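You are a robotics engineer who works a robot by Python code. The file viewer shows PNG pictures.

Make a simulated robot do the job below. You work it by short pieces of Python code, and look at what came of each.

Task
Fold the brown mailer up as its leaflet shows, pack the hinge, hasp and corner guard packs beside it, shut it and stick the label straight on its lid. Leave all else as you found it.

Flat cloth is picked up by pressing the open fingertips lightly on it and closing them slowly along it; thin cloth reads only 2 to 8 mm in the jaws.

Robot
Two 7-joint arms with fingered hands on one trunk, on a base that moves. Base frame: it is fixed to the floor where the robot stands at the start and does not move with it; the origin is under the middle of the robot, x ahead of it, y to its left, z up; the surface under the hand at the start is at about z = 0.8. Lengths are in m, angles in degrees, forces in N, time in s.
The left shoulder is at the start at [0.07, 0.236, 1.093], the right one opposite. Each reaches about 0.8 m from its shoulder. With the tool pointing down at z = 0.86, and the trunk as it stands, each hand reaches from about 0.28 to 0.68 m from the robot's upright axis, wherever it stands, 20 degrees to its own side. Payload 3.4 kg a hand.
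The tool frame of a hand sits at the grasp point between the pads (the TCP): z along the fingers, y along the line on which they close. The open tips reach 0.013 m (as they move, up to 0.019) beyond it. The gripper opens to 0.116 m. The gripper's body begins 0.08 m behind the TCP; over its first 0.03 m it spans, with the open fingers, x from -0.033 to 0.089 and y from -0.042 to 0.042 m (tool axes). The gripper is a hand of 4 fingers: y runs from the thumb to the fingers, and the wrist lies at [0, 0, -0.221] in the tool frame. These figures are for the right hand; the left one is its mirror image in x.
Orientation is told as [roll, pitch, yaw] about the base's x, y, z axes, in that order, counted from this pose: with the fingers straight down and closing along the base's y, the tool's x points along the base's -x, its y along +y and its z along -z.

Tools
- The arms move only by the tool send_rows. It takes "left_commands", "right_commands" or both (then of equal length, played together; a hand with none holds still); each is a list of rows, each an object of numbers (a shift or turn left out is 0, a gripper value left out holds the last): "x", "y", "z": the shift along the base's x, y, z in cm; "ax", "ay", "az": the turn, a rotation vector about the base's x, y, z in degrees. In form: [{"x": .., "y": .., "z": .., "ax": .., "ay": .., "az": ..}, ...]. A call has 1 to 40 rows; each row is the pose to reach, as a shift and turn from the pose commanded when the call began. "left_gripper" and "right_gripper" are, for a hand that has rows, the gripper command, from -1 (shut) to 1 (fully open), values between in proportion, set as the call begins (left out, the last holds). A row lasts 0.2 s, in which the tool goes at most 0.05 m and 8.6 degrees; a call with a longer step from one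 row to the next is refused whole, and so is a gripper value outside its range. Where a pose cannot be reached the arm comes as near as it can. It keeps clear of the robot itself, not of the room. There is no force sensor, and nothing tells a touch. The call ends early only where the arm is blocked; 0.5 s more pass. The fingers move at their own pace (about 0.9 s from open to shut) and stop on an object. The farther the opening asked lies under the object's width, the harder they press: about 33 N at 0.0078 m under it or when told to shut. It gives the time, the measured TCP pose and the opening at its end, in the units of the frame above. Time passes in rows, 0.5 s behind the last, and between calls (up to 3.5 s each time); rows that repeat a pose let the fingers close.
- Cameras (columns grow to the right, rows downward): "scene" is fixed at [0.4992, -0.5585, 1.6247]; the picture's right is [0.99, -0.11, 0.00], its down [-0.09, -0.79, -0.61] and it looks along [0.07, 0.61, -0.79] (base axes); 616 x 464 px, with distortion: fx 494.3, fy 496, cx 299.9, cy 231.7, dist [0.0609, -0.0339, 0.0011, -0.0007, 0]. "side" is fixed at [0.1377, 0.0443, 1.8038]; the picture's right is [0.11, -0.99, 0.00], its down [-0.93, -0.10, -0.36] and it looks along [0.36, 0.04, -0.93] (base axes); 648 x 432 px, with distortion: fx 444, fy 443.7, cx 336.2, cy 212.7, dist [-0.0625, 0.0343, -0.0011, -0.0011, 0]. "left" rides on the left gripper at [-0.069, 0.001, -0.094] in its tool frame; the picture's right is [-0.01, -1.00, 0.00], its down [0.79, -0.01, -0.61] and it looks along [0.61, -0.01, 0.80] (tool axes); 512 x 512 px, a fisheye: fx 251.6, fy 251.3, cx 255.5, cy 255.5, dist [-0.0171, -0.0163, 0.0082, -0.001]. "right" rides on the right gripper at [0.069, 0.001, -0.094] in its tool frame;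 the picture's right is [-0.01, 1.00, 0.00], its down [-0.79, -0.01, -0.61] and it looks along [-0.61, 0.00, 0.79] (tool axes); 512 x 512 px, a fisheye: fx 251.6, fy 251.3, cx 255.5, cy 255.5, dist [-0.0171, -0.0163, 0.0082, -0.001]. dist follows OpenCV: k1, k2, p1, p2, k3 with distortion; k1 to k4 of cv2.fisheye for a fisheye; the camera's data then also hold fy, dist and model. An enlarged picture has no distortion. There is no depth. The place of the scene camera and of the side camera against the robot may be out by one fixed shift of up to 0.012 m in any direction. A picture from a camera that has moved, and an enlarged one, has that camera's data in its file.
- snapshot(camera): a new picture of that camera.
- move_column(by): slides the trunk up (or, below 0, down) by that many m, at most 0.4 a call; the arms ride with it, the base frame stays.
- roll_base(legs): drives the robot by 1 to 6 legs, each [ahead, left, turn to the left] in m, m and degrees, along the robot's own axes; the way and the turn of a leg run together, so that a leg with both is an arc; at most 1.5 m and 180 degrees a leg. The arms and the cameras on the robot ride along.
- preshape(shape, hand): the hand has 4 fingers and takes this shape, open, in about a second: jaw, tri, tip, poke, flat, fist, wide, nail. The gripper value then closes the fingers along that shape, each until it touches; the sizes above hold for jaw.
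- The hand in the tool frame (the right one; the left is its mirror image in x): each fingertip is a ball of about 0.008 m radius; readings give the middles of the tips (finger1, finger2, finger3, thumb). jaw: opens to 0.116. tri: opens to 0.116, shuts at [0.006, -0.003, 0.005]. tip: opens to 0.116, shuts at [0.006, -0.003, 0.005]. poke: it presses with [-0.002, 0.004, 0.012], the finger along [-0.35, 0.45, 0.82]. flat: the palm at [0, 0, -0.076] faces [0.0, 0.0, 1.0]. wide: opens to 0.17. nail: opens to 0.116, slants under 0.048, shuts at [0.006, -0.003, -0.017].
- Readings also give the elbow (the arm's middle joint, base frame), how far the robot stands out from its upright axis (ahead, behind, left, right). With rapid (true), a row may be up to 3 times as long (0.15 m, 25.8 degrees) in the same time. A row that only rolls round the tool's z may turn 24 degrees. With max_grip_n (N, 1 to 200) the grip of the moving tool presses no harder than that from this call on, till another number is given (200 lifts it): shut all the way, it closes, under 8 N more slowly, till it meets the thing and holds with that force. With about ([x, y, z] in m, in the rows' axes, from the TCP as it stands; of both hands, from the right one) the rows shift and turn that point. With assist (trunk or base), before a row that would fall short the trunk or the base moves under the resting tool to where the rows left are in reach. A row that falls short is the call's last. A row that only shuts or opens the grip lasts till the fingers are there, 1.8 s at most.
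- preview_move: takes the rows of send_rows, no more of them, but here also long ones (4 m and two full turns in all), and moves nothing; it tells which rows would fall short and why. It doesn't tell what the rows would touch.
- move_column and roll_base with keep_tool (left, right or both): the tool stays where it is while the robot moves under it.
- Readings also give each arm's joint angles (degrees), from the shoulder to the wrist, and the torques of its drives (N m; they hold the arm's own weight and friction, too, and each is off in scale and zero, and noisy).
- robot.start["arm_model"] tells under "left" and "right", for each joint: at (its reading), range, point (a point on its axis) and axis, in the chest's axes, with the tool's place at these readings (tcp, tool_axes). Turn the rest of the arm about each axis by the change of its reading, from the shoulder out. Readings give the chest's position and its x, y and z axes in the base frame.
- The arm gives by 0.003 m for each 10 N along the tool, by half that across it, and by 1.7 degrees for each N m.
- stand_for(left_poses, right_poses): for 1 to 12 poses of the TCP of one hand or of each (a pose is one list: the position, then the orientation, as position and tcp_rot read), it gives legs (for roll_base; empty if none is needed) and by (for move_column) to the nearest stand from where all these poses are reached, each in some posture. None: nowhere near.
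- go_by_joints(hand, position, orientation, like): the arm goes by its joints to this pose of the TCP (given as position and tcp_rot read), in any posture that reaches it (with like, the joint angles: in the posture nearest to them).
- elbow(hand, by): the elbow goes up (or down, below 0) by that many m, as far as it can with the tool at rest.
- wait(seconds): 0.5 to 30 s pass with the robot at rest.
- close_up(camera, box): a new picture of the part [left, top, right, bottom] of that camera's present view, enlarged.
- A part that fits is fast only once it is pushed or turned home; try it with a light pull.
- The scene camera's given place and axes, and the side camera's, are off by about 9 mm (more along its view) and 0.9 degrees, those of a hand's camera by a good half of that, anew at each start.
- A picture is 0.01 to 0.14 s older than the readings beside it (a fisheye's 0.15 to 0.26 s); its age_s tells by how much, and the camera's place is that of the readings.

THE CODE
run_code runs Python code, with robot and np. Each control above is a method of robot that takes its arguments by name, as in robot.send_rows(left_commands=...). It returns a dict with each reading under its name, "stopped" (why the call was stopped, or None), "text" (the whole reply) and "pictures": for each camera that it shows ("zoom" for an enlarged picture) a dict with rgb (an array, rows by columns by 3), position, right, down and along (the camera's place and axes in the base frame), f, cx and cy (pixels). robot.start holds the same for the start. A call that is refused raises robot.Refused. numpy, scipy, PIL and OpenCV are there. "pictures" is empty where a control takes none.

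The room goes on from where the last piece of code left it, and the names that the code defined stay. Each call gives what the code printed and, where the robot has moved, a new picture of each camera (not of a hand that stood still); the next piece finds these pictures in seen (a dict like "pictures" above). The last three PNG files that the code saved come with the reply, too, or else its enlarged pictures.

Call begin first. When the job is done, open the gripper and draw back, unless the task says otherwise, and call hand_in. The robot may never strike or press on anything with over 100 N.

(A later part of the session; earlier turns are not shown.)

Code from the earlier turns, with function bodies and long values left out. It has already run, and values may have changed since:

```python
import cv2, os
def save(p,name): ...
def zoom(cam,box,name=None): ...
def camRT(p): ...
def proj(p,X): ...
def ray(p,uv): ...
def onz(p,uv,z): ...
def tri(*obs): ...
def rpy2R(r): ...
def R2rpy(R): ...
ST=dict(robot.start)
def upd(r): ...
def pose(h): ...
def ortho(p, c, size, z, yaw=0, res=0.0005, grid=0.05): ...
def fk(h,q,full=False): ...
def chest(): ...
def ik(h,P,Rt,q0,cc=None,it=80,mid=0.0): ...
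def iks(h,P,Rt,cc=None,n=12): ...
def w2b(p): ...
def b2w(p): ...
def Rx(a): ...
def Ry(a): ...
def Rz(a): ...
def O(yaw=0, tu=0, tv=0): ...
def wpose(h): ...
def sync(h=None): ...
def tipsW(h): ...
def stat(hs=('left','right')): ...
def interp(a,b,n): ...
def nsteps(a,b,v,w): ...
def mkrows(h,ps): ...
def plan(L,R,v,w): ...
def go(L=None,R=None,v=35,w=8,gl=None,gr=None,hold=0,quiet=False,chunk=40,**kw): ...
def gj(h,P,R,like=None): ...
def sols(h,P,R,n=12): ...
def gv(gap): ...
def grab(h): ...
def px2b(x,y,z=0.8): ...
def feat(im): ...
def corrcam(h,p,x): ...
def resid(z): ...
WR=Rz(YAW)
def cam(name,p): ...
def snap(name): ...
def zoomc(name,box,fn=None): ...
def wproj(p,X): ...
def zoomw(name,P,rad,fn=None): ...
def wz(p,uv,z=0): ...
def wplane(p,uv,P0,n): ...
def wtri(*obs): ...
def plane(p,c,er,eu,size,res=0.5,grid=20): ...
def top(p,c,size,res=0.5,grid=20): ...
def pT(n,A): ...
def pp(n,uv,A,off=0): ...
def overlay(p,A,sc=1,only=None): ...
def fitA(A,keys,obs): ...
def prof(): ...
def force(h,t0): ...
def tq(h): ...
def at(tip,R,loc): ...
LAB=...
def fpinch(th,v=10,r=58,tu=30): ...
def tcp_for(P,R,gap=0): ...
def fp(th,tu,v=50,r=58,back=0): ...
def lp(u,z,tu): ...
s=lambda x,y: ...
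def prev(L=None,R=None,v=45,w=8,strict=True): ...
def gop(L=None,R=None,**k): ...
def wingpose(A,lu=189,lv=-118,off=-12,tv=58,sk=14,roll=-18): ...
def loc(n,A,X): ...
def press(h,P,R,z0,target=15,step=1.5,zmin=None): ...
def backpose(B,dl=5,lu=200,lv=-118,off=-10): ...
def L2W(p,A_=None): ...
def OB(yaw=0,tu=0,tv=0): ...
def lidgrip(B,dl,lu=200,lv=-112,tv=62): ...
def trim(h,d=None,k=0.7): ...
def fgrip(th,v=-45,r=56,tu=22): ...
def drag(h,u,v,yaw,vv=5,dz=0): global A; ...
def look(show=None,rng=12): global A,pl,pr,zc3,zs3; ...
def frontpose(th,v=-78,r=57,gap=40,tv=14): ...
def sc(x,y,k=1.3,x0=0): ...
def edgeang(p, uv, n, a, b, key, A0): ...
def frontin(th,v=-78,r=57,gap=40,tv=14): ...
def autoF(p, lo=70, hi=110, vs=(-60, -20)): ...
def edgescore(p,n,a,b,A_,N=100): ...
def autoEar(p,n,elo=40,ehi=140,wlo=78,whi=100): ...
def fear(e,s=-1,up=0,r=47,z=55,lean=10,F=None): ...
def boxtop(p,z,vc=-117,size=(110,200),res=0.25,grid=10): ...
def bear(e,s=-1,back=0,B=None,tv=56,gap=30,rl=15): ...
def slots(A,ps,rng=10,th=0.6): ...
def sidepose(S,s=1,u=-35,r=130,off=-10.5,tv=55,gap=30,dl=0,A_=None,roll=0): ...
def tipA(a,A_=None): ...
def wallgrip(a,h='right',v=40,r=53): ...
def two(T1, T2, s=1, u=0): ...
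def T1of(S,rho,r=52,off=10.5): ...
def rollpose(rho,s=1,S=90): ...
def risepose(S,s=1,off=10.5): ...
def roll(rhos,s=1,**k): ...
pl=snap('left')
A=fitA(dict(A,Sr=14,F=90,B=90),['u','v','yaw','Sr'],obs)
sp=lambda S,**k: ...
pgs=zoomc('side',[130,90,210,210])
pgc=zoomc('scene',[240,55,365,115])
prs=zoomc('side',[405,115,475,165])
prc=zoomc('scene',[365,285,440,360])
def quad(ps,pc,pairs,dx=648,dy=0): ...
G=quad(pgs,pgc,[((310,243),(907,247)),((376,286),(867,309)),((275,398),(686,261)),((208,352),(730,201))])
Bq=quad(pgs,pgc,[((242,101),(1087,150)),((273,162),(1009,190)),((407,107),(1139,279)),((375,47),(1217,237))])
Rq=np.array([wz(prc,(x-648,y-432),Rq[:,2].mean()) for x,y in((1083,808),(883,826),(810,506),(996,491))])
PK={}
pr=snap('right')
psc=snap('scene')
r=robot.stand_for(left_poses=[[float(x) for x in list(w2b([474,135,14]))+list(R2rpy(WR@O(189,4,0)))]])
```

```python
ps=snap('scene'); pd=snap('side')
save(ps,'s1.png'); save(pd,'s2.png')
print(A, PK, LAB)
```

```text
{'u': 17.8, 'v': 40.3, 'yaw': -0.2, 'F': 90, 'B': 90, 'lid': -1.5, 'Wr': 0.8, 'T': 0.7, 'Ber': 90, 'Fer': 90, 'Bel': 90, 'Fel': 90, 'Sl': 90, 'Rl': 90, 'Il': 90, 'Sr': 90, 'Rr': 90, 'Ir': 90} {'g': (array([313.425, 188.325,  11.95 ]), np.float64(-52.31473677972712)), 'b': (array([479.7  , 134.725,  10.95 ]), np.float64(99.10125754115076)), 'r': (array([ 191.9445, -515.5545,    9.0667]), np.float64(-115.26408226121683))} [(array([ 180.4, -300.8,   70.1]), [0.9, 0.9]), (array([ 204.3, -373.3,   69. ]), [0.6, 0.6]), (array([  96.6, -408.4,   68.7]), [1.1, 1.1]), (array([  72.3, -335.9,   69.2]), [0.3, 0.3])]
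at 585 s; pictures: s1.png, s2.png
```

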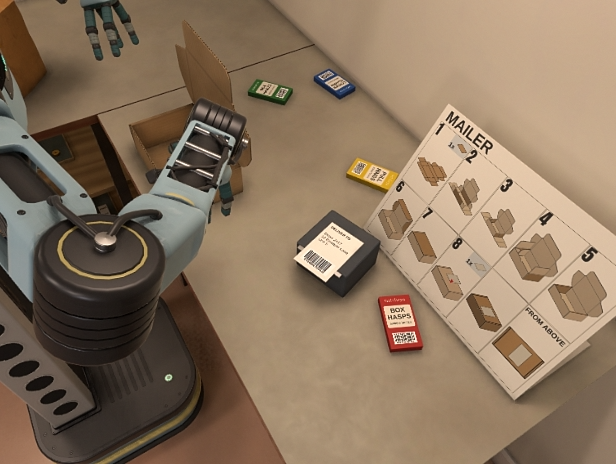

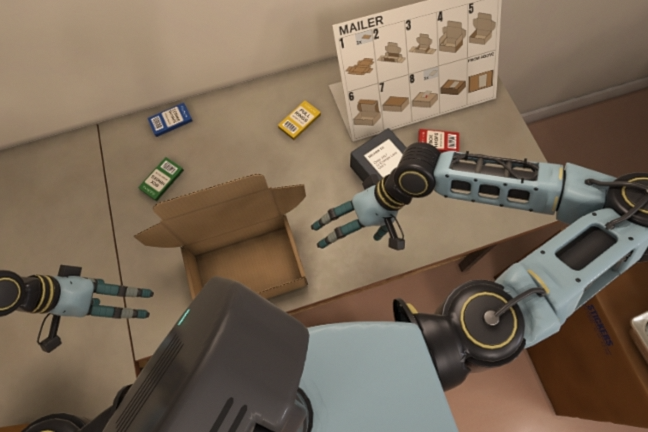

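```python
z=zoomc('scene',[360,170,560,380],'z1.png')
z2=zoomc('side',[335,60,505,140],'z2.png')
print({k:v for k,v in ST.items() if k not in('text',)})
print(ST['text'][:2500])
```

```text
[-0.0856, -0.7867, -0.6114]), 'along': array([ 0.0661,  0.6078, -0.7913]), 'f': 494.3, 'cx': 299.9, 'cy': 231.7, 'fy': 496.0, 'dist': array([ 0.0609, -0.0339,  0.0011, -0.0007,  0.    ]), 'model': 'radial', 'age_s': 0.122, 'rgb': array([[[ 60,  47,  25],
        [100,  85,  61],
        [111,  96,  75],
        ...,
        [206, 177, 148],
        [205, 176, 147],
        [205, 175, 146]],

       [[107,  93,  69],
        [105,  92,  70],
        [ 74,  62,  45],
        ...,
        [205, 176, 147],
        [204, 175, 146],
        [205, 175, 146]],

       [[ 96,  83,  64],
        [ 70,  59,  43],
        [ 50,  41,  30],
        ...,
        [206, 177, 148],
        [205, 176, 147],
        [206, 176, 146]],

       ...,

       [[ 80,  69,  61],
        [ 81,  70,  62],
        [ 80,  69,  62],
        ...,
        [143, 121,  99],
        [143, 121, 100],
        [144, 123, 101]],

       [[ 80,  68,  61],
        [ 81,  70,  62],
        [ 82,  71,  63],
        ...,
        [143, 121, 101],
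        [143, 121, 100],
        [144, 123, 101]],

       [[ 79,  68,  62],
        [ 81,  71,  63],
        [ 81,  70,  62],
        ...,
        [143, 121, 100],
        [142, 120,  99],
        [142, 121, 100]]], shape=(464, 616, 3), dtype=uint8)}, 'right': {'position': array([0.3422, 0.0054, 1.0724]), 'right': array([ 0.0094,  1.    , -0.0009]), 'down': array([ 0.7955, -0.0069,  0.6061]), 'along': array([ 0.606 , -0.0064, -0.7955]), 'f': 251.6, 'cx': 255.5, 'cy': 255.5, 'fy': 251.3, 'dist': array([-0.0171, -0.0163,  0.0082, -0.001 ]), 'model': 'fisheye', 'age_s': 0.222, 'rgb': array([[[0, 0, 0],
        [0, 0, 0],
        [0, 0, 0],
        ...,
        [0, 0, 1],
        [1, 1, 1],
        [0, 0, 0]],

       [[1, 0, 0],
        [0, 0, 0],
        [1, 1, 1],
        ...,
        [0, 1, 0],
        [0, 0, 0],
        [0, 0, 0]],

       [[0, 0, 0],
        [1, 0, 0],
        [0, 0, 0],
        ...,
        [1, 1, 0],
        [0, 1, 0],
        [1, 1, 0]],

       ...,

       [[0, 0, 0],
        [0, 0, 0],
        [0, 0, 0],
        ...,
        [0, 0, 0],
        [0, 0, 0],
        [1, 1, 0]],

       [[0, 0, 0],
        [1, 1, 1],
        [0, 0, 0],
        ...,
        [0, 1, 0],
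        [0, 0, 0],
        [2, 2, 0]],

       [[0, 0, 1],
        [0, 0, 1],
        [1, 0, 1],
        ...,
        [0, 0, 0],
        [1, 2, 1],
        [0, 0, 0]]], shape=(512, 512, 3), dtype=uint8)}, 'left': {'position': array([0.3389, 0.3912, 1.0393]), 'right': array([ 0.0089, -1.    ,  0.0026]), 'down': array([-0.7933, -0.0055,  0.6088]), 'along': array([-0.6087, -0.0074, -0.7934]), 'f': 251.6, 'cx': 255.5, 'cy': 255.5, 'fy': 251.3, 'dist': array([-0.0171, -0.0163,  0.0082, -0.001 ]), 'model': 'fisheye', 'age_s': 0.217, 'rgb': array([[[0, 0, 0],
        [0, 0, 0],
        [1, 0, 0],
        ...,
        [1, 0, 0],
        [2, 1, 1],
        [1, 1, 2]],

       [[0, 0, 0],
        [2, 2, 1],
        [1, 0, 0],
        ...,
        [1, 0, 0],
        [1, 0, 0],
        [0, 0, 0]],

       [[0, 1, 0],
        [0, 0, 0],
        [0, 0, 0],
        ...,
        [2, 1, 0],
        [1, 0, 0],
        [0, 0, 0]],

       ...,

       [[0, 0, 0],
        [0, 1, 1],
        [0, 0, 0],
        ...,
        [0, 0, 0],
        [0, 0, 0],
        [0, 0, 0]],

       [[1, 1, 0],
        [0, 0, 0],
        [0, 0, 0],
        ...,
        [0, 0, 0],
        [1, 1, 0],
        [0, 0, 0]],

       [[0, 1, 0],
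        [1, 1, 0],
        [0, 1, 0],
        ...,
        [0, 0, 1],
        [1, 1, 2],
        [0, 0, 0]]], shape=(512, 512, 3), dtype=uint8)}, 'side': {'position': array([0.1377, 0.0443, 1.8038]), 'right': array([ 0.1095, -0.994 ,  0.    ]), 'down': array([-0.9277, -0.1022, -0.3592]), 'along': array([ 0.357 ,  0.0393, -0.9333]), 'f': 444.0, 'cx': 336.2, 'cy': 212.7, 'fy': 443.7, 'dist': array([-0.0625,  0.0343, -0.0011, -0.0011,  0.    ]), 'model': 'radial', 'age_s': 0.109, 'rgb': array([[[169, 148, 122],
        [169, 148, 122],
        [169, 147, 122],
        ...,
        [129, 112,  96],
        [130, 112,  96],
        [129, 112,  96]],

       [[169, 147, 123],
        [169, 147, 123],
        [169, 147, 123],
        ...,
        [129, 112,  96],
        [129, 112,  96],
        [129, 111,  96]],

       [[169, 147, 123],
        [169, 147, 123],
        [170, 148, 124],
        ...,
        [129, 112,  95],
        [129, 112,  95],
        [128, 111,  95]],

       ...,

       [[101,  62,  29],
        [102,  63,  30],
        [100,  64,  32],
        ...,
        [131,  97,  77],
        [132,  97,  78],
        [131,  97,  77]],

       [[103,  64,  30],
        [102,  63,  29],
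        [101,  65,  33],
        ...,
        [133,  99,  79],
        [134, 100,  80],
        [133,  98,  79]],

       [[101,  63,  29],
        [102,  64,  30],
        [102,  66,  33],
        ...,
        [134, 101,  80],
        [135, 101,  81],
        [135, 100,  81]]], shape=(432, 648, 3), dtype=uint8)}}, 'arm_model': {'left': {'at': [-48.53, 67.55, 72.54, 138.25, 96.33, -115.29, 119.63], 'range': [[-66.0, 170.0], [-23.0, 147.0], [-147.0, 147.0], [2.0, 144.0], [-164.0, 164.0], [-115.0, 115.0], [-172.0, 172.0]], 'point': [[0.0679, 0.1676, 0.0005], [0.0679, 0.2345, 0.0006], [0.0445, 0.3104, -0.0201], [0.0144, 0.4978, -0.0581], [0.1035, 0.4798, -0.0135], [0.2655, 0.3874, 0.0749], [0.2656, 0.3874, 0.0199]], 'axis': [[0.0, -1.0, -0.0015], [0.6637, 0.0011, -0.748], [0.2857, -0.9245, 0.2522], [0.4257, -0.1133, -0.8978], [-0.7848, 0.4476, -0.4286], [-0.4945, -0.8692, -0.0021], [-0.0023, -0.001, 1.0]], 'slides': [False, False, False, False, False, False, False], 'tcp': [0.266, 0.3876, -0.1465], 'tool_axes': [[-1.0, 0.0002, -0.0023], [0.0002, 1.0, 0.001], [0.0023, 0.001, -1.0]]}, 'right': {'at': [83.26, 11.86, -64.09, 96.34, -94.39, 114.96, 171.98], 'range': [[-66.0, 170.0], [-23.0, 147.0], [-147.0, 147.0], [2.0, 144.0], [-164.0, 164.0], [-115.0, 115.0], [-172.0, 172.0]], 'point': [[0.0679, -0.1708, 0.0], [0.0679, -0.2377, -0.0001], [0.1477, -0.2545, -0.0094], [0.3405, -0.2686, -0.0192], [0.3811, -0.1846, 0.02], [0.4069, 0.0005, 0.1075], [0.4071, 0.0006, 0.0525]], 'axis': [[0.0, -1.0, -0.0015], [-0.1154, 0.0014, -0.9933], [0.9721, -0.2054, -0.1132], [0.0146, -0.429, 0.9032], [0.1252, 0.897, 0.424], [-0.9902, 0.1395, -0.0025], [0.0028, 0.0019, -1.0]], 'slides': [False, False, False, False, False, False, False], 'tcp': [0.4076, 0.0009, -0.1139], 'tool_axes': [[-1.0, 0.0, -0.0028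], [0.0, 1.0, 0.0019], [0.0028, 0.0019, -1.0]]}}, "left joints allow a turn about the tool's z of": [70.0, -260.0], "right joints allow a turn about the tool's z of": [210.0, -120.0], 'right hand out of reach, approached as far as the arm can': 'row 7 (row 7: the arm is stretched; short by 0.005 m and 1.0 degrees)'}
time_s: 585.1
left_position: [0.2328, 0.4591, 1.002]
left_tcp_rot: [22.0, 11.9, 177.0]
left_finger_gap: 0.1158
left_shape: jaw
left_fingertips: [[-0.0188, 0.0675, 0.0054], [0.0186, 0.0666, 0.0044], [0.0188, -0.0659, 0.0053], [-0.0189, -0.0659, 0.0055]]
left_joint angles: [80.0, 96.1, -98.4, 128.7, 102.2, -62.4, -93.9]
left_joint torques: [4.8, 1.93, 5.22, 1.06, 0.19, 0.04, 0.02]
left_elbow: [-0.0998, 0.5647, 1.2862]
right_position: [0.4108, 0.0441, 1.0006]
right_tcp_rot: [30.3, 0.3, 24.7]
right_finger_gap: 0.1158
right_shape: jaw
right_fingertips: [[0.0186, 0.0661, 0.0051], [-0.019, 0.0669, 0.0045], [-0.0187, -0.0657, 0.0045], [0.0186, -0.0665, 0.0051]]
right_joint angles: [86.9, 82.5, -108.6, 135.1, 95.9, -52.0, -45.8]
right_joint torques: [3.84, 0.49, 4.9, 3.44, -0.12, 0.44, 0.26]
right_elbow: [0.3691, -0.3375, 1.2773]
left joints allow a turn about the tool's z of: [70.0, -260.0]
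right joints allow a turn about the tool's z of: [210.0, -120.0]
trunk travel left (down, up): [-0.797, 0.143]
robot x, y, heading: [0.0429, 0.0726, 23.8]
stands out: [0.389, 0.263, 0.575, 0.57]
chest position: [0.0482, 0.0705, 1.2895]
chest axes: [[0.9132, 0.4076, -0.0016], [-0.4076, 0.9132, -0.0002], [0.0014, 0.0009, 1.0]]
at 585 s; pictures: z1.png, z2.png
```

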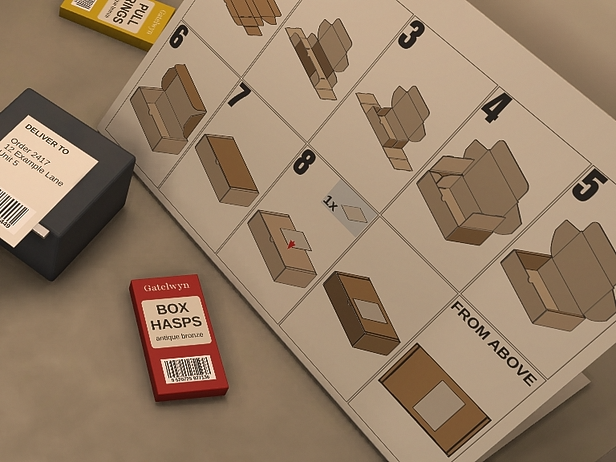

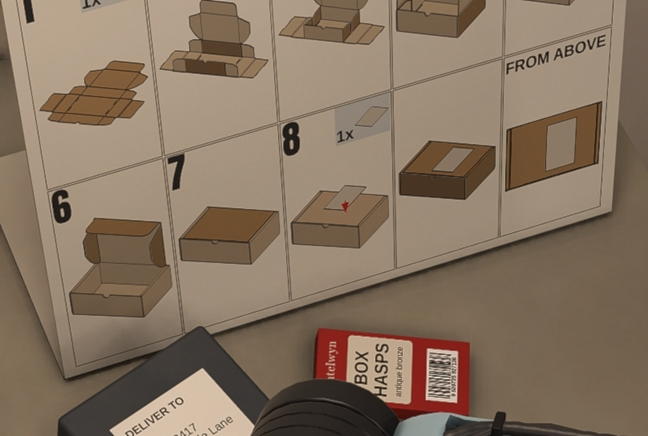

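```python
ST.pop('pictures',None)
z=zoomc('scene',[0,200,300,464],'z1.png')
for uv in [(45,432),(100,410),(168,377),(200,400),(150,300)]:
    print(uv, wz(ps,uv,-570).round())
print(b2w([0.0429,0.0726,0.8]))
```

```text
(45, 432) [-549.  -97. -570.]
(100, 410) [-409. -116. -570.]
(168, 377) [-218. -126. -570.]
(200, 400) [-167. -233. -570.]
(150, 300) [-173.  138. -570.]
[-351.0555  -10.7175    0.    ]
at 585 s; pictures: z1.png
```

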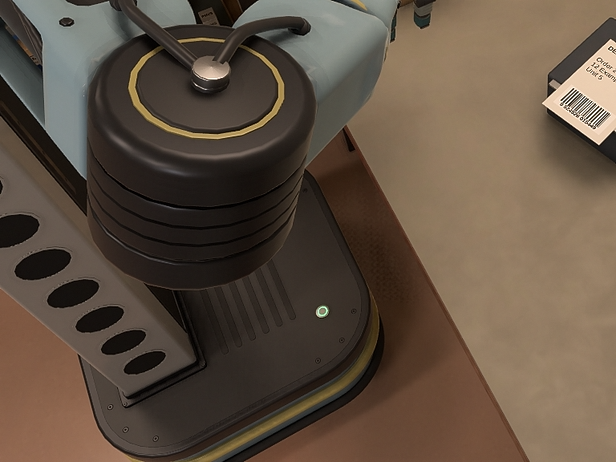

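```python
WYAW=np.degrees(np.arctan2(WR[1,0],WR[0,0]))
def basep():
    x,y,h=ST['robot x, y, heading']; p=b2w([x,y,0.8]); return np.array([p[0],p[1],h-WYAW])
def stand(u,v,hd,turn_first=False,**kw):
    b=basep(); legs=[]
    h0=hd if turn_first else b[2]
    d=Rz(-h0)@np.array([u-b[0],v-b[1],0])/1000
    t=[0,0,float(hd-b[2])]; m=[float(d[0]),float(d[1]),0]
    for l in ([t,m] if turn_first else [m,t]):
        if abs(l[2])>1.0 or np.hypot(l[0],l[1])>0.004: legs.append(l)
    r=upd(robot.roll_base(legs=legs,**kw)); sync(); print('base',basep().round(1), r['text'][:160].replace('\n',' | ')); stat(); return r
print(basep())
gop(L=[([-20,280,300],O(165,0,-10)),([-10,300,360],O(180))],R=[([-30,-230,300],O(0,0,12)),([-20,-300,360],O(0))])
stand(-215,-10,0)
```

```text
[-351.0555  -10.7175   -0.8   ]
left P [-10.9 299.1 360.9] dP [-0.9 -0.9  0.9] dR [-0.2 -0.   0. ] gap 0.1158 q [  93   88  -75  132  103 -103  -44] elb [-237.  493.  504.]
right P [ -20.6 -297.5  359.3] dP [-0.6  2.5 -0.7] dR [ 0.4  0.1 -0.1] gap 0.1158 q [ 107   82  -88  134  105 -101  -37] elb [-221. -519.  515.]
STOPPED: stopped in leg 1: the robot was blocked (the scanner: something stands in the base's way); the commanded pose is now the measured one
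base [-266.1  -14.7   -0.4] time_s: 591.5 | left_position: [0.2968, 0.5317, 1.1601] | left_tcp_rot: [0.2, 0.0, -155.5] | left_finger_gap: 0.1158 | left_shape: jaw | left_fingertips: [[-0.0188, 0.067
left P [ 70.9 301.  360.1] dP [0. 0. 0.] dR [0. 0. 0.] gap 0.1158 q [  93   88  -75  132  103 -103  -44] elb [-156.  493.  506.]
right P [  63.1 -297.   359.9] dP [0. 0. 0.] dR [0. 0. 0.] gap 0.1158 q [ 107   82  -88  134  105 -101  -37] elb [-136. -519.  515.]
at 592 s; pictures: scene, right, left, side
```

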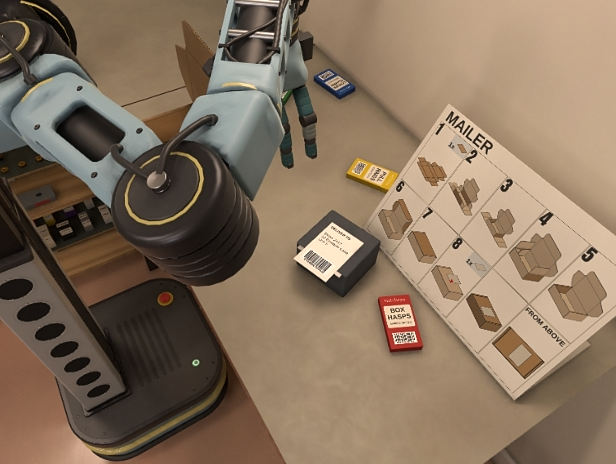

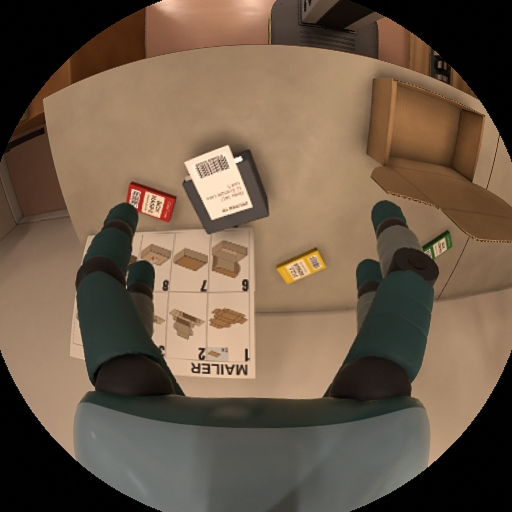

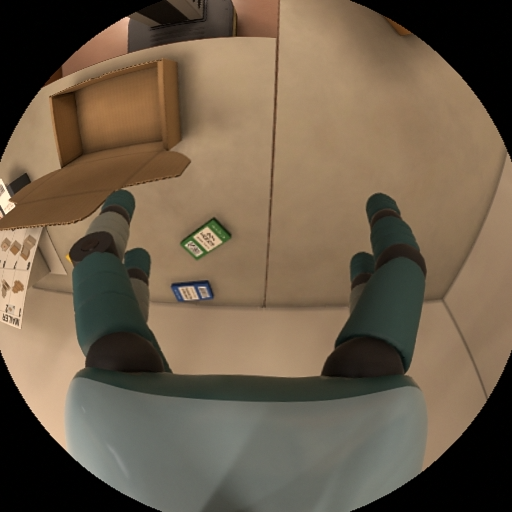

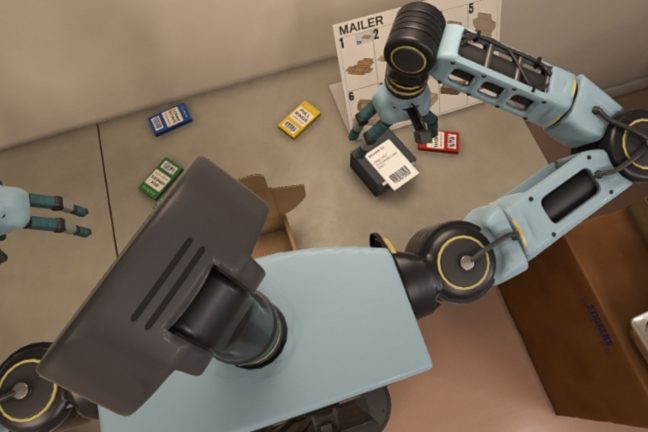

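```python
print(ST['text'][-900:])
z=zoomc('scene',[0,110,300,340],'z1.png')
for uv in [(305,325),(300,300),(100,400),(200,200),(100,170)]:
    print(uv,[wz(z,uv,zz).round() for zz in (-800,)], wplane(z,uv,np.array([-90,0,0.]),np.array([1.,0,0])).round() if 1 else None)
```

```text
rques: [5.72, -0.25, 5.01, -1.1, -0.05, -0.04, -0.03]
left_elbow: [0.011, 0.6116, 1.306]
right_position: [0.5386, -0.0153, 1.1599]
right_tcp_rot: [0.3, 0.2, 24.5]
right_finger_gap: 0.1158
right_shape: jaw
right_fingertips: [[0.0186, 0.0661, 0.0051], [-0.019, 0.0669, 0.0045], [-0.0187, -0.0657, 0.0045], [0.0186, -0.0665, 0.0051]]
right_joint angles: [106.6, 82.0, -88.1, 134.2, 104.9, -101.2, -36.7]
right_joint torques: [3.84, -1.98, 5.43, 0.53, -0.22, 0.27, 0.24]
right_elbow: [0.45, -0.3001, 1.3154]
trunk travel left (down, up): [-0.802, 0.138]
robot x, y, heading: [0.1218, 0.1043, 24.2]
stands out: [0.386, 0.263, 0.574, 0.567]
chest position: [0.1227, 0.1058, 1.2952]
chest axes: [[0.9132, 0.4075, -0.0015], [-0.4075, 0.9132, -0.0001], [0.0014, 0.0007, 1.0]]
stopped in leg 1: the robot was blocked (the scanner: something stands in the base's way); the commanded pose is now the measured one
(305, 325) [array([-126.,  406., -800.])] [  -90.  1056. -1690.]
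(300, 300) [array([-113.,  466., -800.])] [  -90.   835. -1281.]
(100, 400) [array([-502.,  442., -800.])] [  -90. -1168.  1339.]
(200, 200) [array([-202.,  815., -800.])] [   -90. -14432.  14709.]
(100, 170) [array([-360., 1006., -800.])] [  -90. -1828.  1774.]
at 592 s; pictures: z1.png
```

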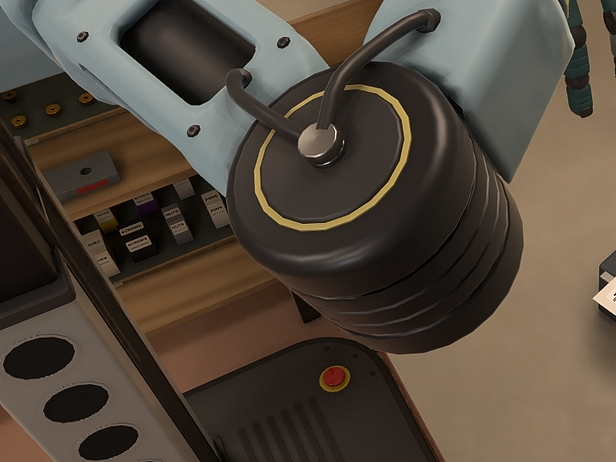

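```python
def pl(P,R): return [float(x) for x in w2b(P)]+[float(x) for x in R2rpy(WR@R)]
def sf(h,poses):
    r=robot.stand_for(**{h+'_poses':[pl(P,R) for P,R in poses]})
    return {k:r.get(k) for k in('legs','by')}
for tu in (0,10,20,30,45,60):
    print('blue',tu,sf('left',[([478,135,14],O(189,tu))]), sf('right',[([478,135,14],O(9,tu))]))
print('green',sf('left',[([313,188,13],O(217.7)),([313,188,120],O(217.7))]))
print('red',sf('right',[([192,-515,13],O(-25)),([192,-515,150],O(-25))]))
```

```text
blue 0 {'legs': None, 'by': None} {'legs': None, 'by': None}
blue 10 {'legs': None, 'by': None} {'legs': None, 'by': None}
blue 20 {'legs': [[-0.075, 0.075, 0.0], [0.0, 0.0, -60.0]], 'by': -0.2} {'legs': [[-0.075, 0.15, 0.0], [0.0, 0.0, 60.0]], 'by': -0.2}
blue 30 {'legs': [[-0.075, 0.075, 0.0], [0.0, 0.0, -60.0]], 'by': -0.3} {'legs': [[-0.075, 0.15, 0.0], [0.0, 0.0, 60.0]], 'by': -0.3}
blue 45 {'legs': [[-0.075, 0.0, 0.0], [0.0, 0.0, -60.0]], 'by': -0.2} {'legs': [[-0.075, 0.075, 0.0], [0.0, 0.0, 60.0]], 'by': -0.2}
blue 60 {'legs': [[-0.075, 0.0, 0.0], [0.0, 0.0, -30.0]], 'by': -0.3} {'legs': [[-0.075, 0.075, 0.0], [0.0, 0.0, 60.0]], 'by': -0.2}
green {'legs': [[-0.075, 0.0, 0.0], [0.0, 0.0, -60.0]], 'by': -0.1}
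red {'legs': [], 'by': -0.2}
at 592 s; pictures: scene, side
```

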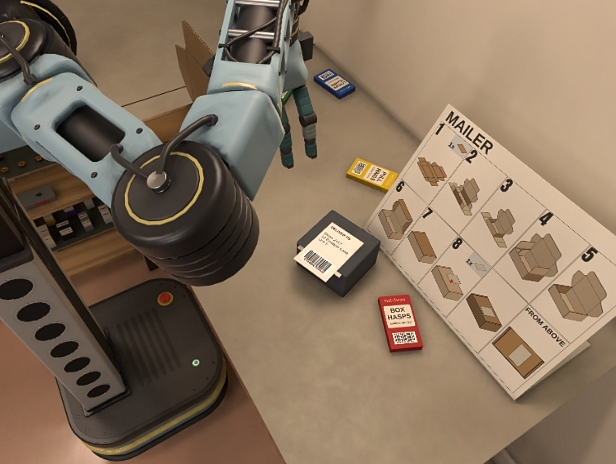

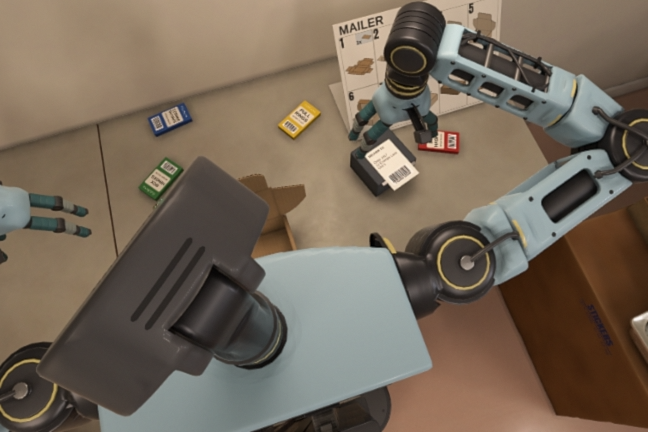

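```python
gop(R=[([-40,-440,260],O(10)),([-190,-450,80],O(25))])
pr=snap('right'); z=zoomc('right',[100,60,412,372],'z1.png')
```

```text
right P [-188.6 -454.1   82.1] dP [ 1.4 -4.1  2.1] dR [ 0.2 -0.1 -0.1] gap 0.1158 q [  60  132 -127  134   55  -35 -101] elb [-349. -468.  560.]
at 595 s; pictures: scene, right, side, z1.png
```

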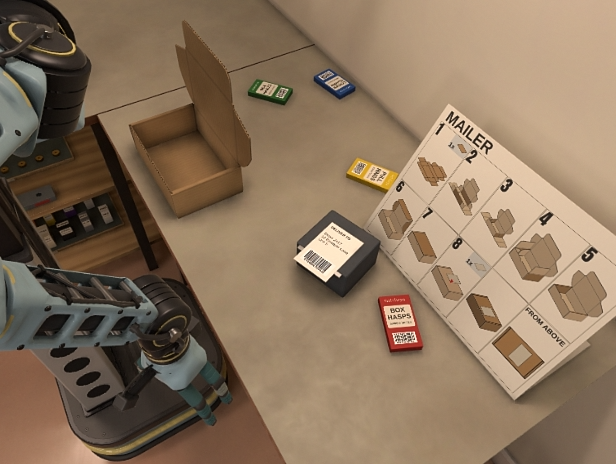

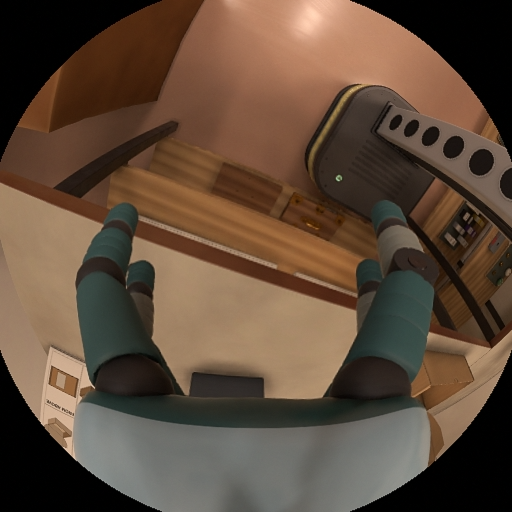

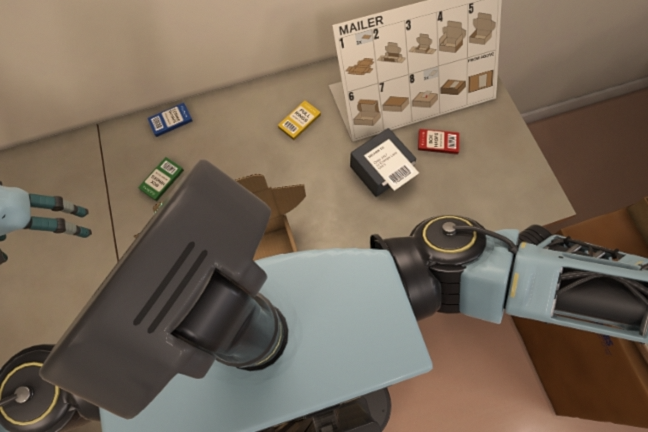

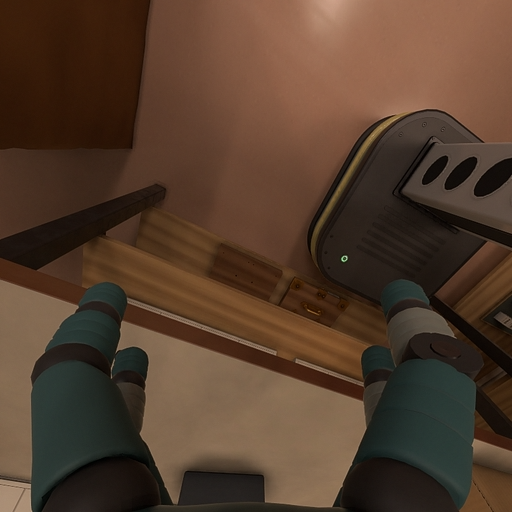

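```python
gop(R=[([-60,-480,170],O(10)),([188,-514,110],O(-25.3))],hold=1)
zr=zoomw('right',[192,-515,10],85,'z1.png')
```

```text
right P [ 188.  -514.1  112.9] dP [ 0.  -0.1  2.9] dR [ 0.  0. -0.] gap 0.1158 q [ 67  71 -90  74  88 -67 -62] elb [ -95. -500.  453.]
at 599 s; pictures: scene, right, side, z1.png
```

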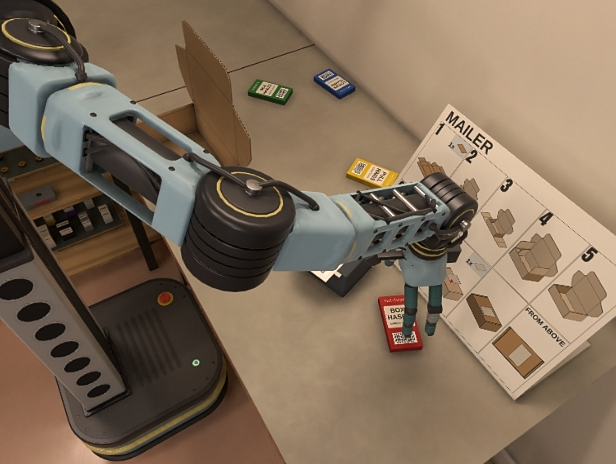

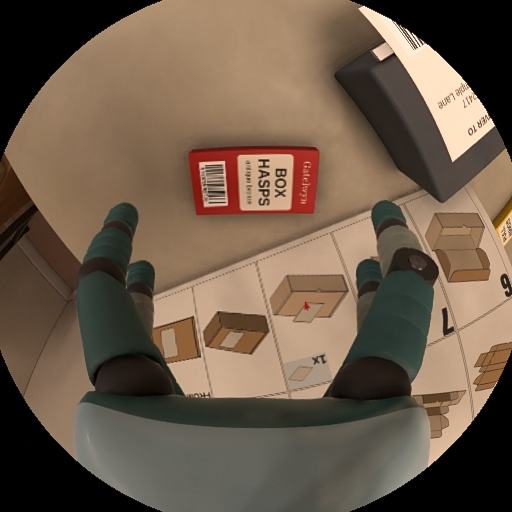

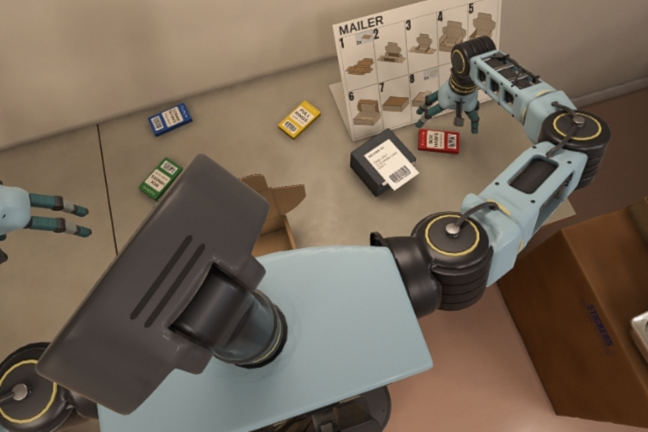

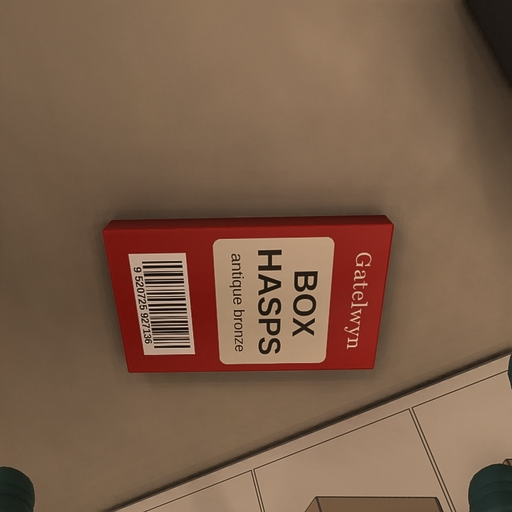

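```python
def rect(p,uvs,z):
    C=np.array([wz(p,uv,z) for uv in uvs]); c=C.mean(0)
    e1=(C[1]-C[0]+C[2]-C[3])/2; e2=(C[3]-C[0]+C[2]-C[1])/2
    a1=np.degrees(np.arctan2(e1[1],e1[0])); a2=np.degrees(np.arctan2(e2[1],e2[0]))
    print('z',z,'c',c.round(1),'L',np.linalg.norm(e1).round(1),'W',np.linalg.norm(e2).round(1),'dir',round(a1,1),round(a2,1)); return c,a1,C
for zz in (9,12): c,a,C=rect(zr,[(104,231),(393,224),(375,369),(128,373)],zz); print(C.round(1))
print(wz(zr,(108,221),-2.7).round(1),wz(zr,(386,215),-2.7).round(1))
print('leaflet foot',[wz(zr,uv,-2.7).round(1) for uv in [(110,511),(300,434),(508,354)]])
```

```text
z 9 c [ 192.4 -518.     9. ] L 105.5 W 58.1 dir 65.2 -24.8
[[ 144.3 -553.4    9. ]
 [ 187.9 -458.4    9. ]
 [ 241.3 -481.9    9. ]
 [ 196.3 -578.4    9. ]]
z 12 c [ 191.4 -517.5   12. ] L 103.9 W 57.2 dir 65.2 -24.8
[[ 143.9 -552.3   12. ]
 [ 186.9 -458.8   12. ]
 [ 239.5 -482.    12. ]
 [ 195.2 -577.    12. ]]
[ 143.2 -554.    -2.7] [ 187.4 -458.3   -2.7]
leaflet foot [array([ 268.7, -642.5,   -2.7]), array([ 266.7, -526.4,   -2.7]), array([ 267.1, -426. ,   -2.7])]
at 599 s; pictures: none, as the robot has not moved
```

```python
Rr_=O(-24.8)
gop(R=([192,-517.8,32],Rr_),v=20,hold=2)
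print(tipsW('right').round(1))
zr=zoomc('right',[70,130,440,400],'z1.png')
zs=zoomw('scene',[192,-517,15],85,'z2.png')
```

```text
right P [ 191.6 -518.    33.8] dP [-0.4 -0.2  1.8] dR [-0.  -0.3  0. ] gap 0.1158 q [ 62  62 -96  61  93 -57 -67] elb [ -66. -481.  419.]
[[ 202.5 -450.2   28.7]
 [ 237.  -465.2   29.5]
 [ 181.1 -585.5   29.3]
 [ 146.9 -570.5   28.5]]
at 601 s; pictures: scene, right, side, z1.png, z2.png
```

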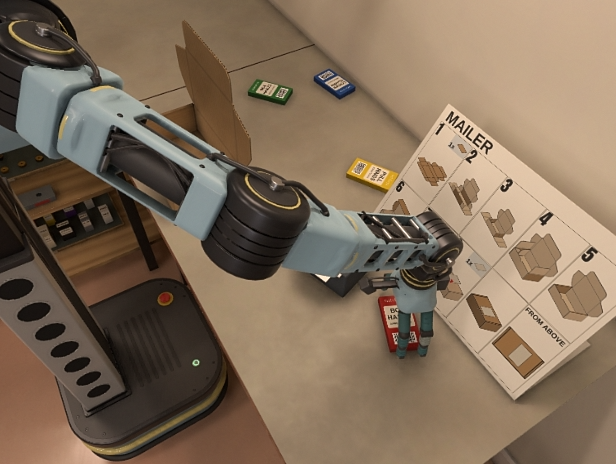

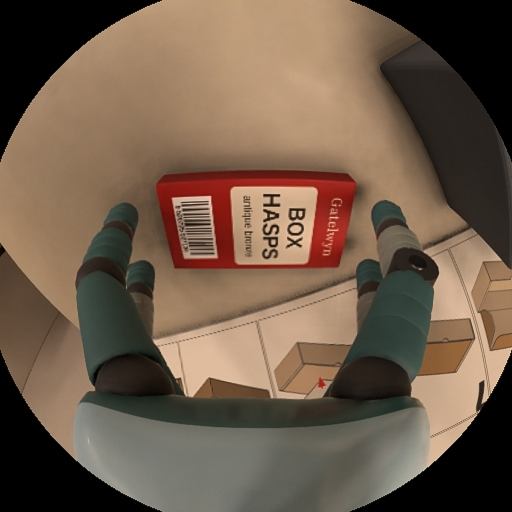

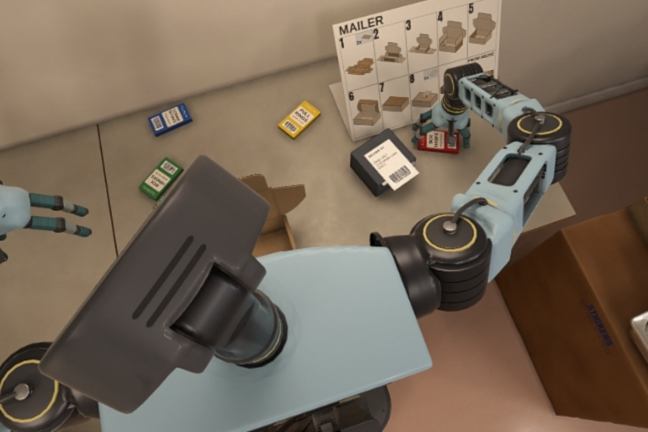

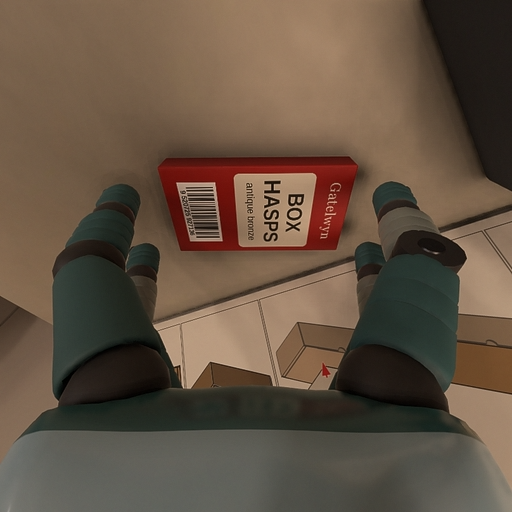

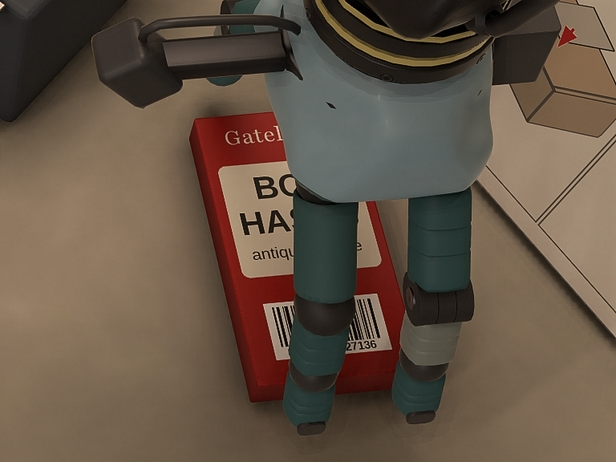

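```python
c,a,C=rect(zr,[(158,168),(357,165),(335,250),(180,249)],9.5)
t0=press('right',[192.4,-517.6],Rr_,17,target=4,step=1.0,zmin=9.5)
stat('right')
```

```text
z 9.5 c [ 192.9 -517.4    9.5] L 105.3 W 57.6 dir 64.6 -25.1
press right cmd z 9.0 f [ 1.1 -0.7  1.6] tips z [5.4 6.2 6.2 5.4] gap 0.1159
right P [ 191.9 -517.7   10.6] dP [-0.5 -0.1  1.6] dR [-0.1 -0.3  0. ] gap 0.1159 q [ 59  58 -95  55  95 -55 -70] elb [ -57. -467.  405.]
at 605 s; pictures: scene, right, side
```

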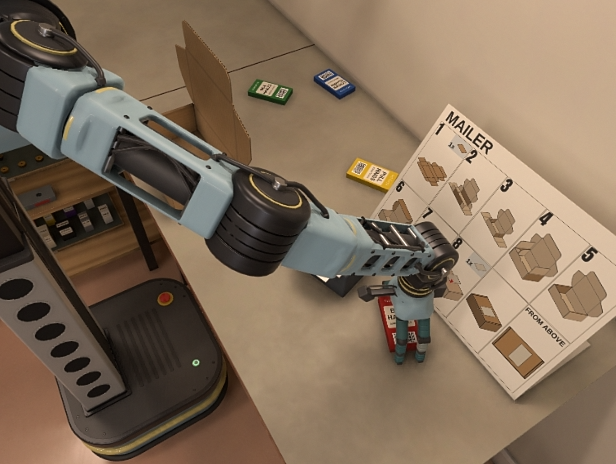

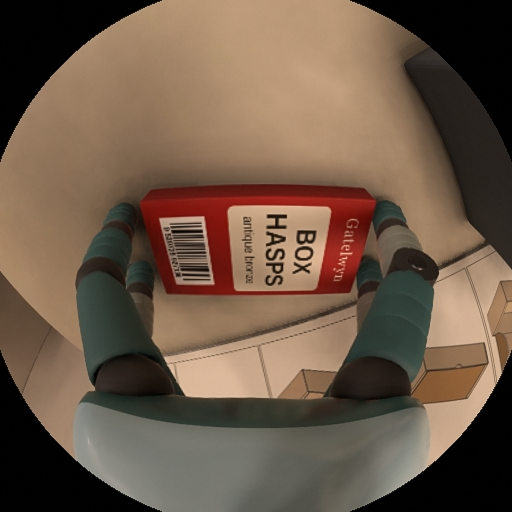

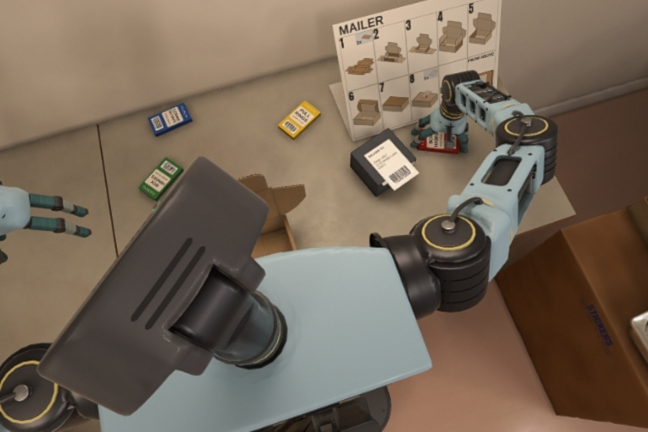

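```python
go(R=([192.4,-517.6,9.5],Rr_),quiet=True)
go(gr=gv(90),hold=4,max_grip_n=15)
print(tipsW('right').round(1))
go(R=([192.4,-517.6,40],Rr_),v=8,hold=1)
zs=zoomw('scene',[192,-517,30],85,'z2.png')
```

```text
right P [ 192.6 -515.9   12.3] dP [0.2 1.7 2.8] dR [-0.2 -0.4  0. ] gap 0.1059 q [ 59  58 -95  55  95 -55 -70] elb [ -57. -468.  410.]
[[ 199.9 -453.7    5.4]
 [ 234.1 -471.9    5.9]
 [ 186.4 -576.3    6. ]
 [ 151.5 -560.7    6.1]]
right P [ 190.8 -517.6   38.9] dP [-1.6  0.  -1.1] dR [-0.1 -0.3  0. ] gap 0.1063 q [ 62  62 -94  62  92 -58 -67] elb [ -67. -481.  421.]
at 608 s; pictures: scene, right, side, z2.png
```

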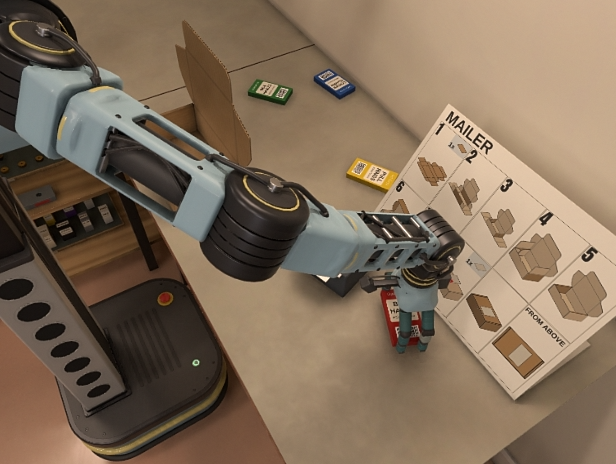

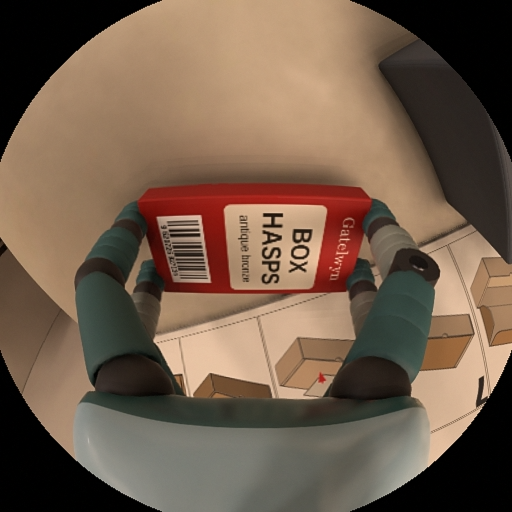

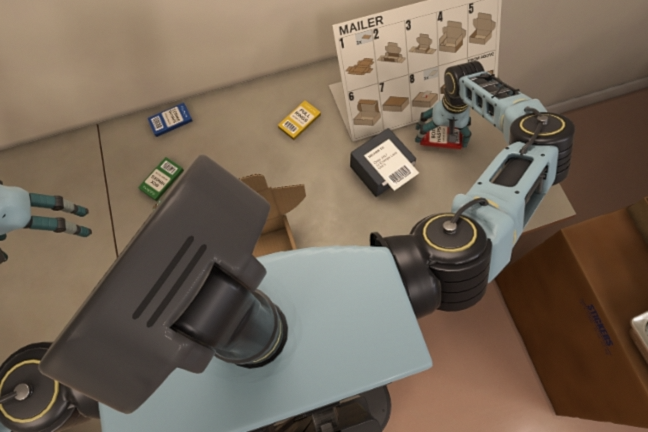

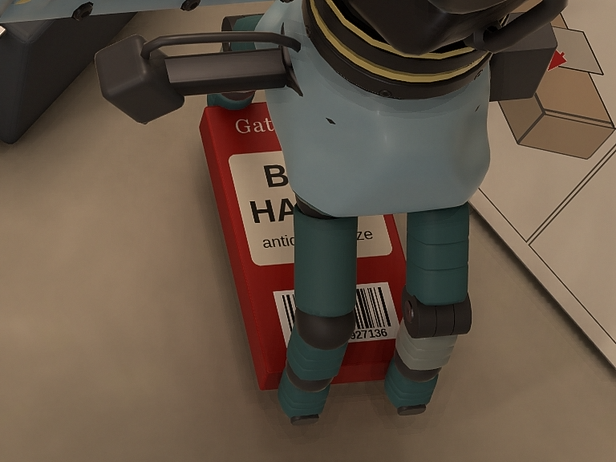

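```python
gop(R=[([185,-517,150],Rr_),([60,-400,150],O(20)),([8,-280,150],O(90)),([10,-24,140],O(90))],v=25,hold=1)
pr=snap('right'); save(overlay(pr,A,2),'z1.png')
zs=zoomw('scene',[18,20,100],200,'z2.png')
```

```text
right P [  7.4 -23.3 140.9] dP [-2.6  0.7  0.9] dR [ 0.   0.  -0.2] gap 0.1063 q [ 64  22 -96 121  61 -90 -79] elb [  42. -326.  381.]
at 616 s; pictures: scene, right, side, z1.png, z2.png
```

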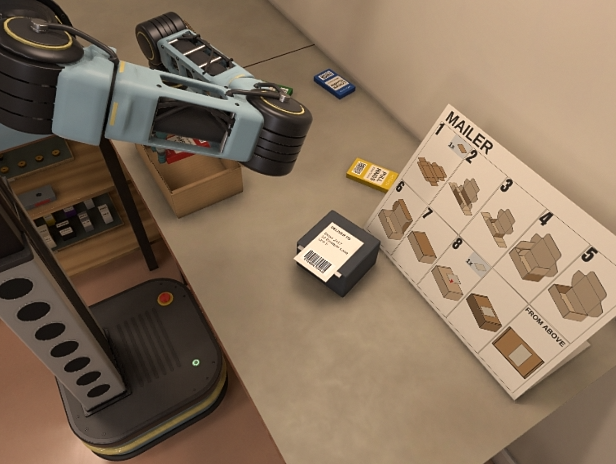

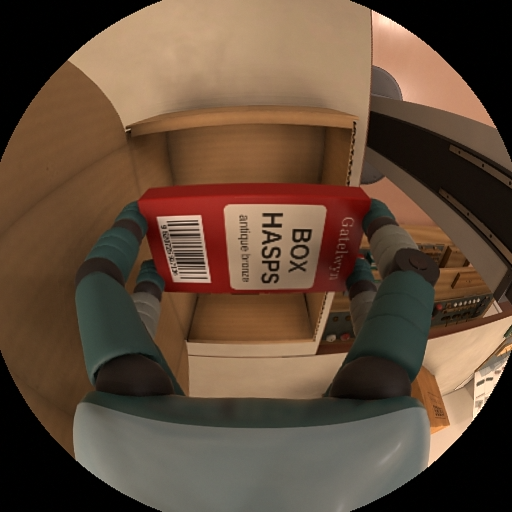

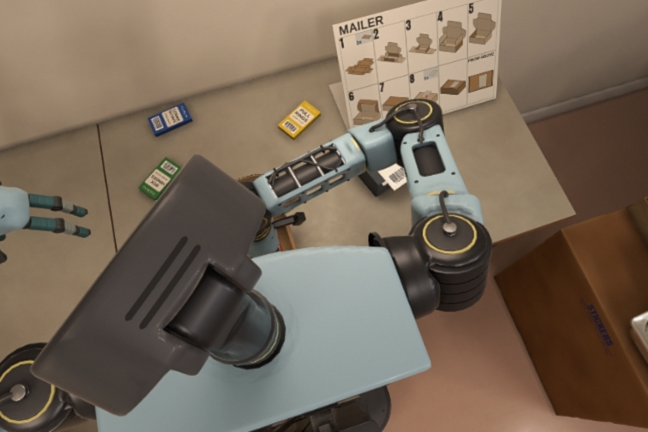

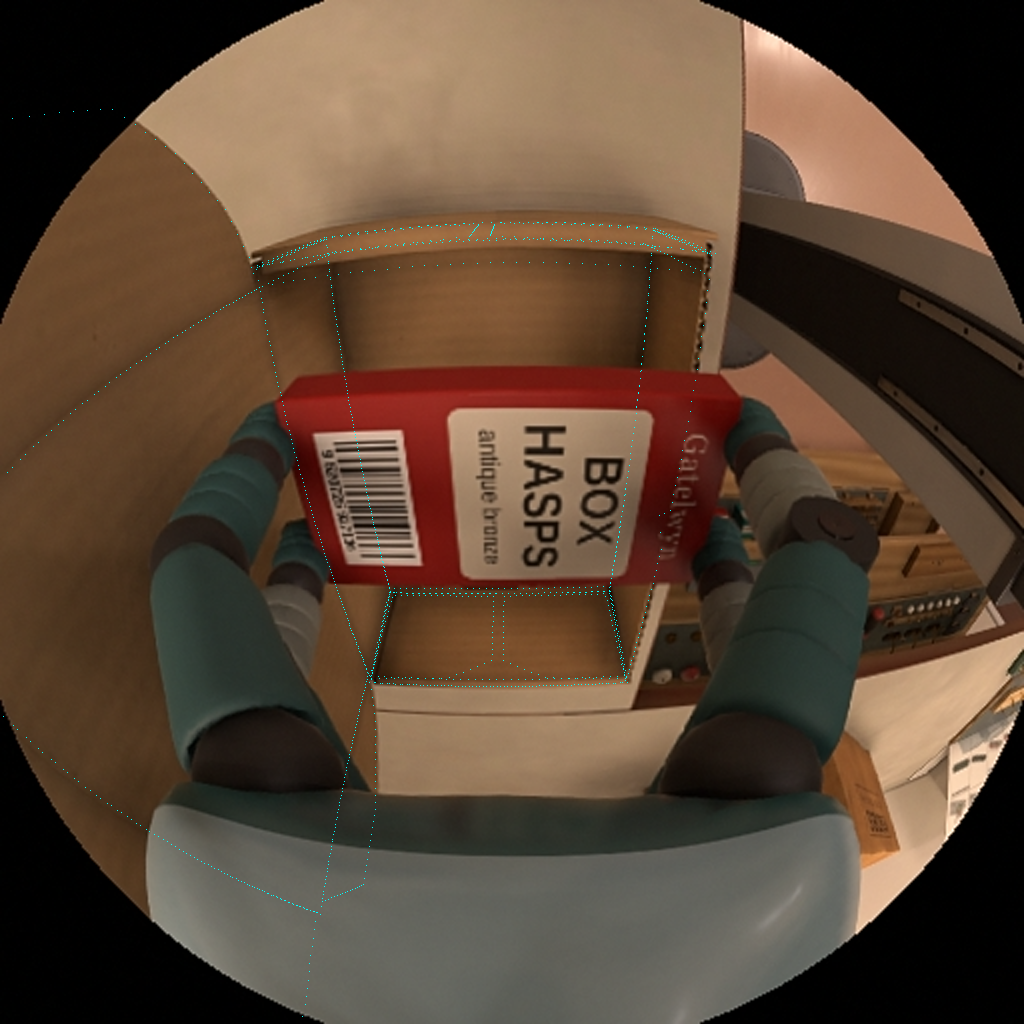

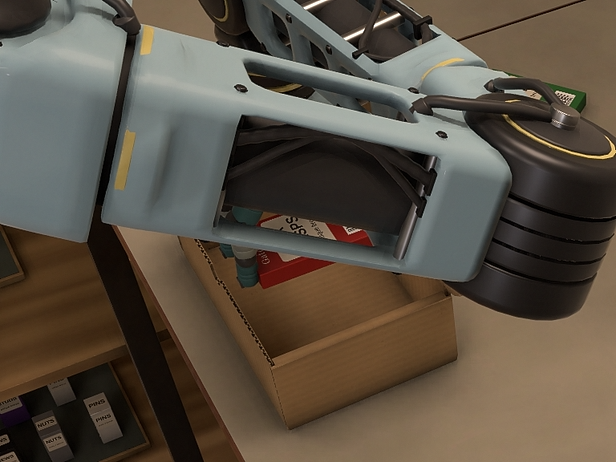

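```python
upd(robot.elbow(hand='right',by=0.08)); stat('right')
Rp=OB(90)
gop(R=([18.5,-23,92],Rp),v=15,hold=1)
print(tipsW('right').round(1))
pr=snap('right'); save(overlay(pr,A,2),'z1.png')
```

```text
right P [  7.4 -22.2 143.6] dP [-2.6  1.8  3.6] dR [ 0.   0.  -0.2] gap 0.1063 q [  83   17 -111  122   72  -74  -72] elb [  65. -312.  453.]
right P [ 16.1 -22.4  93. ] dP [-2.4  0.6  1. ] dR [-0.1  0.1 -0. ] gap 0.1063 q [  78   16 -115  114   66  -70  -75] elb [  61. -302.  428.]
[[-41.1 -41.2  87.1]
 [-41.1  -3.   86.6]
 [ 73.6  -2.9  86.5]
 [ 73.9 -41.2  86.8]]
at 618 s; pictures: scene, right, side, z1.png
```

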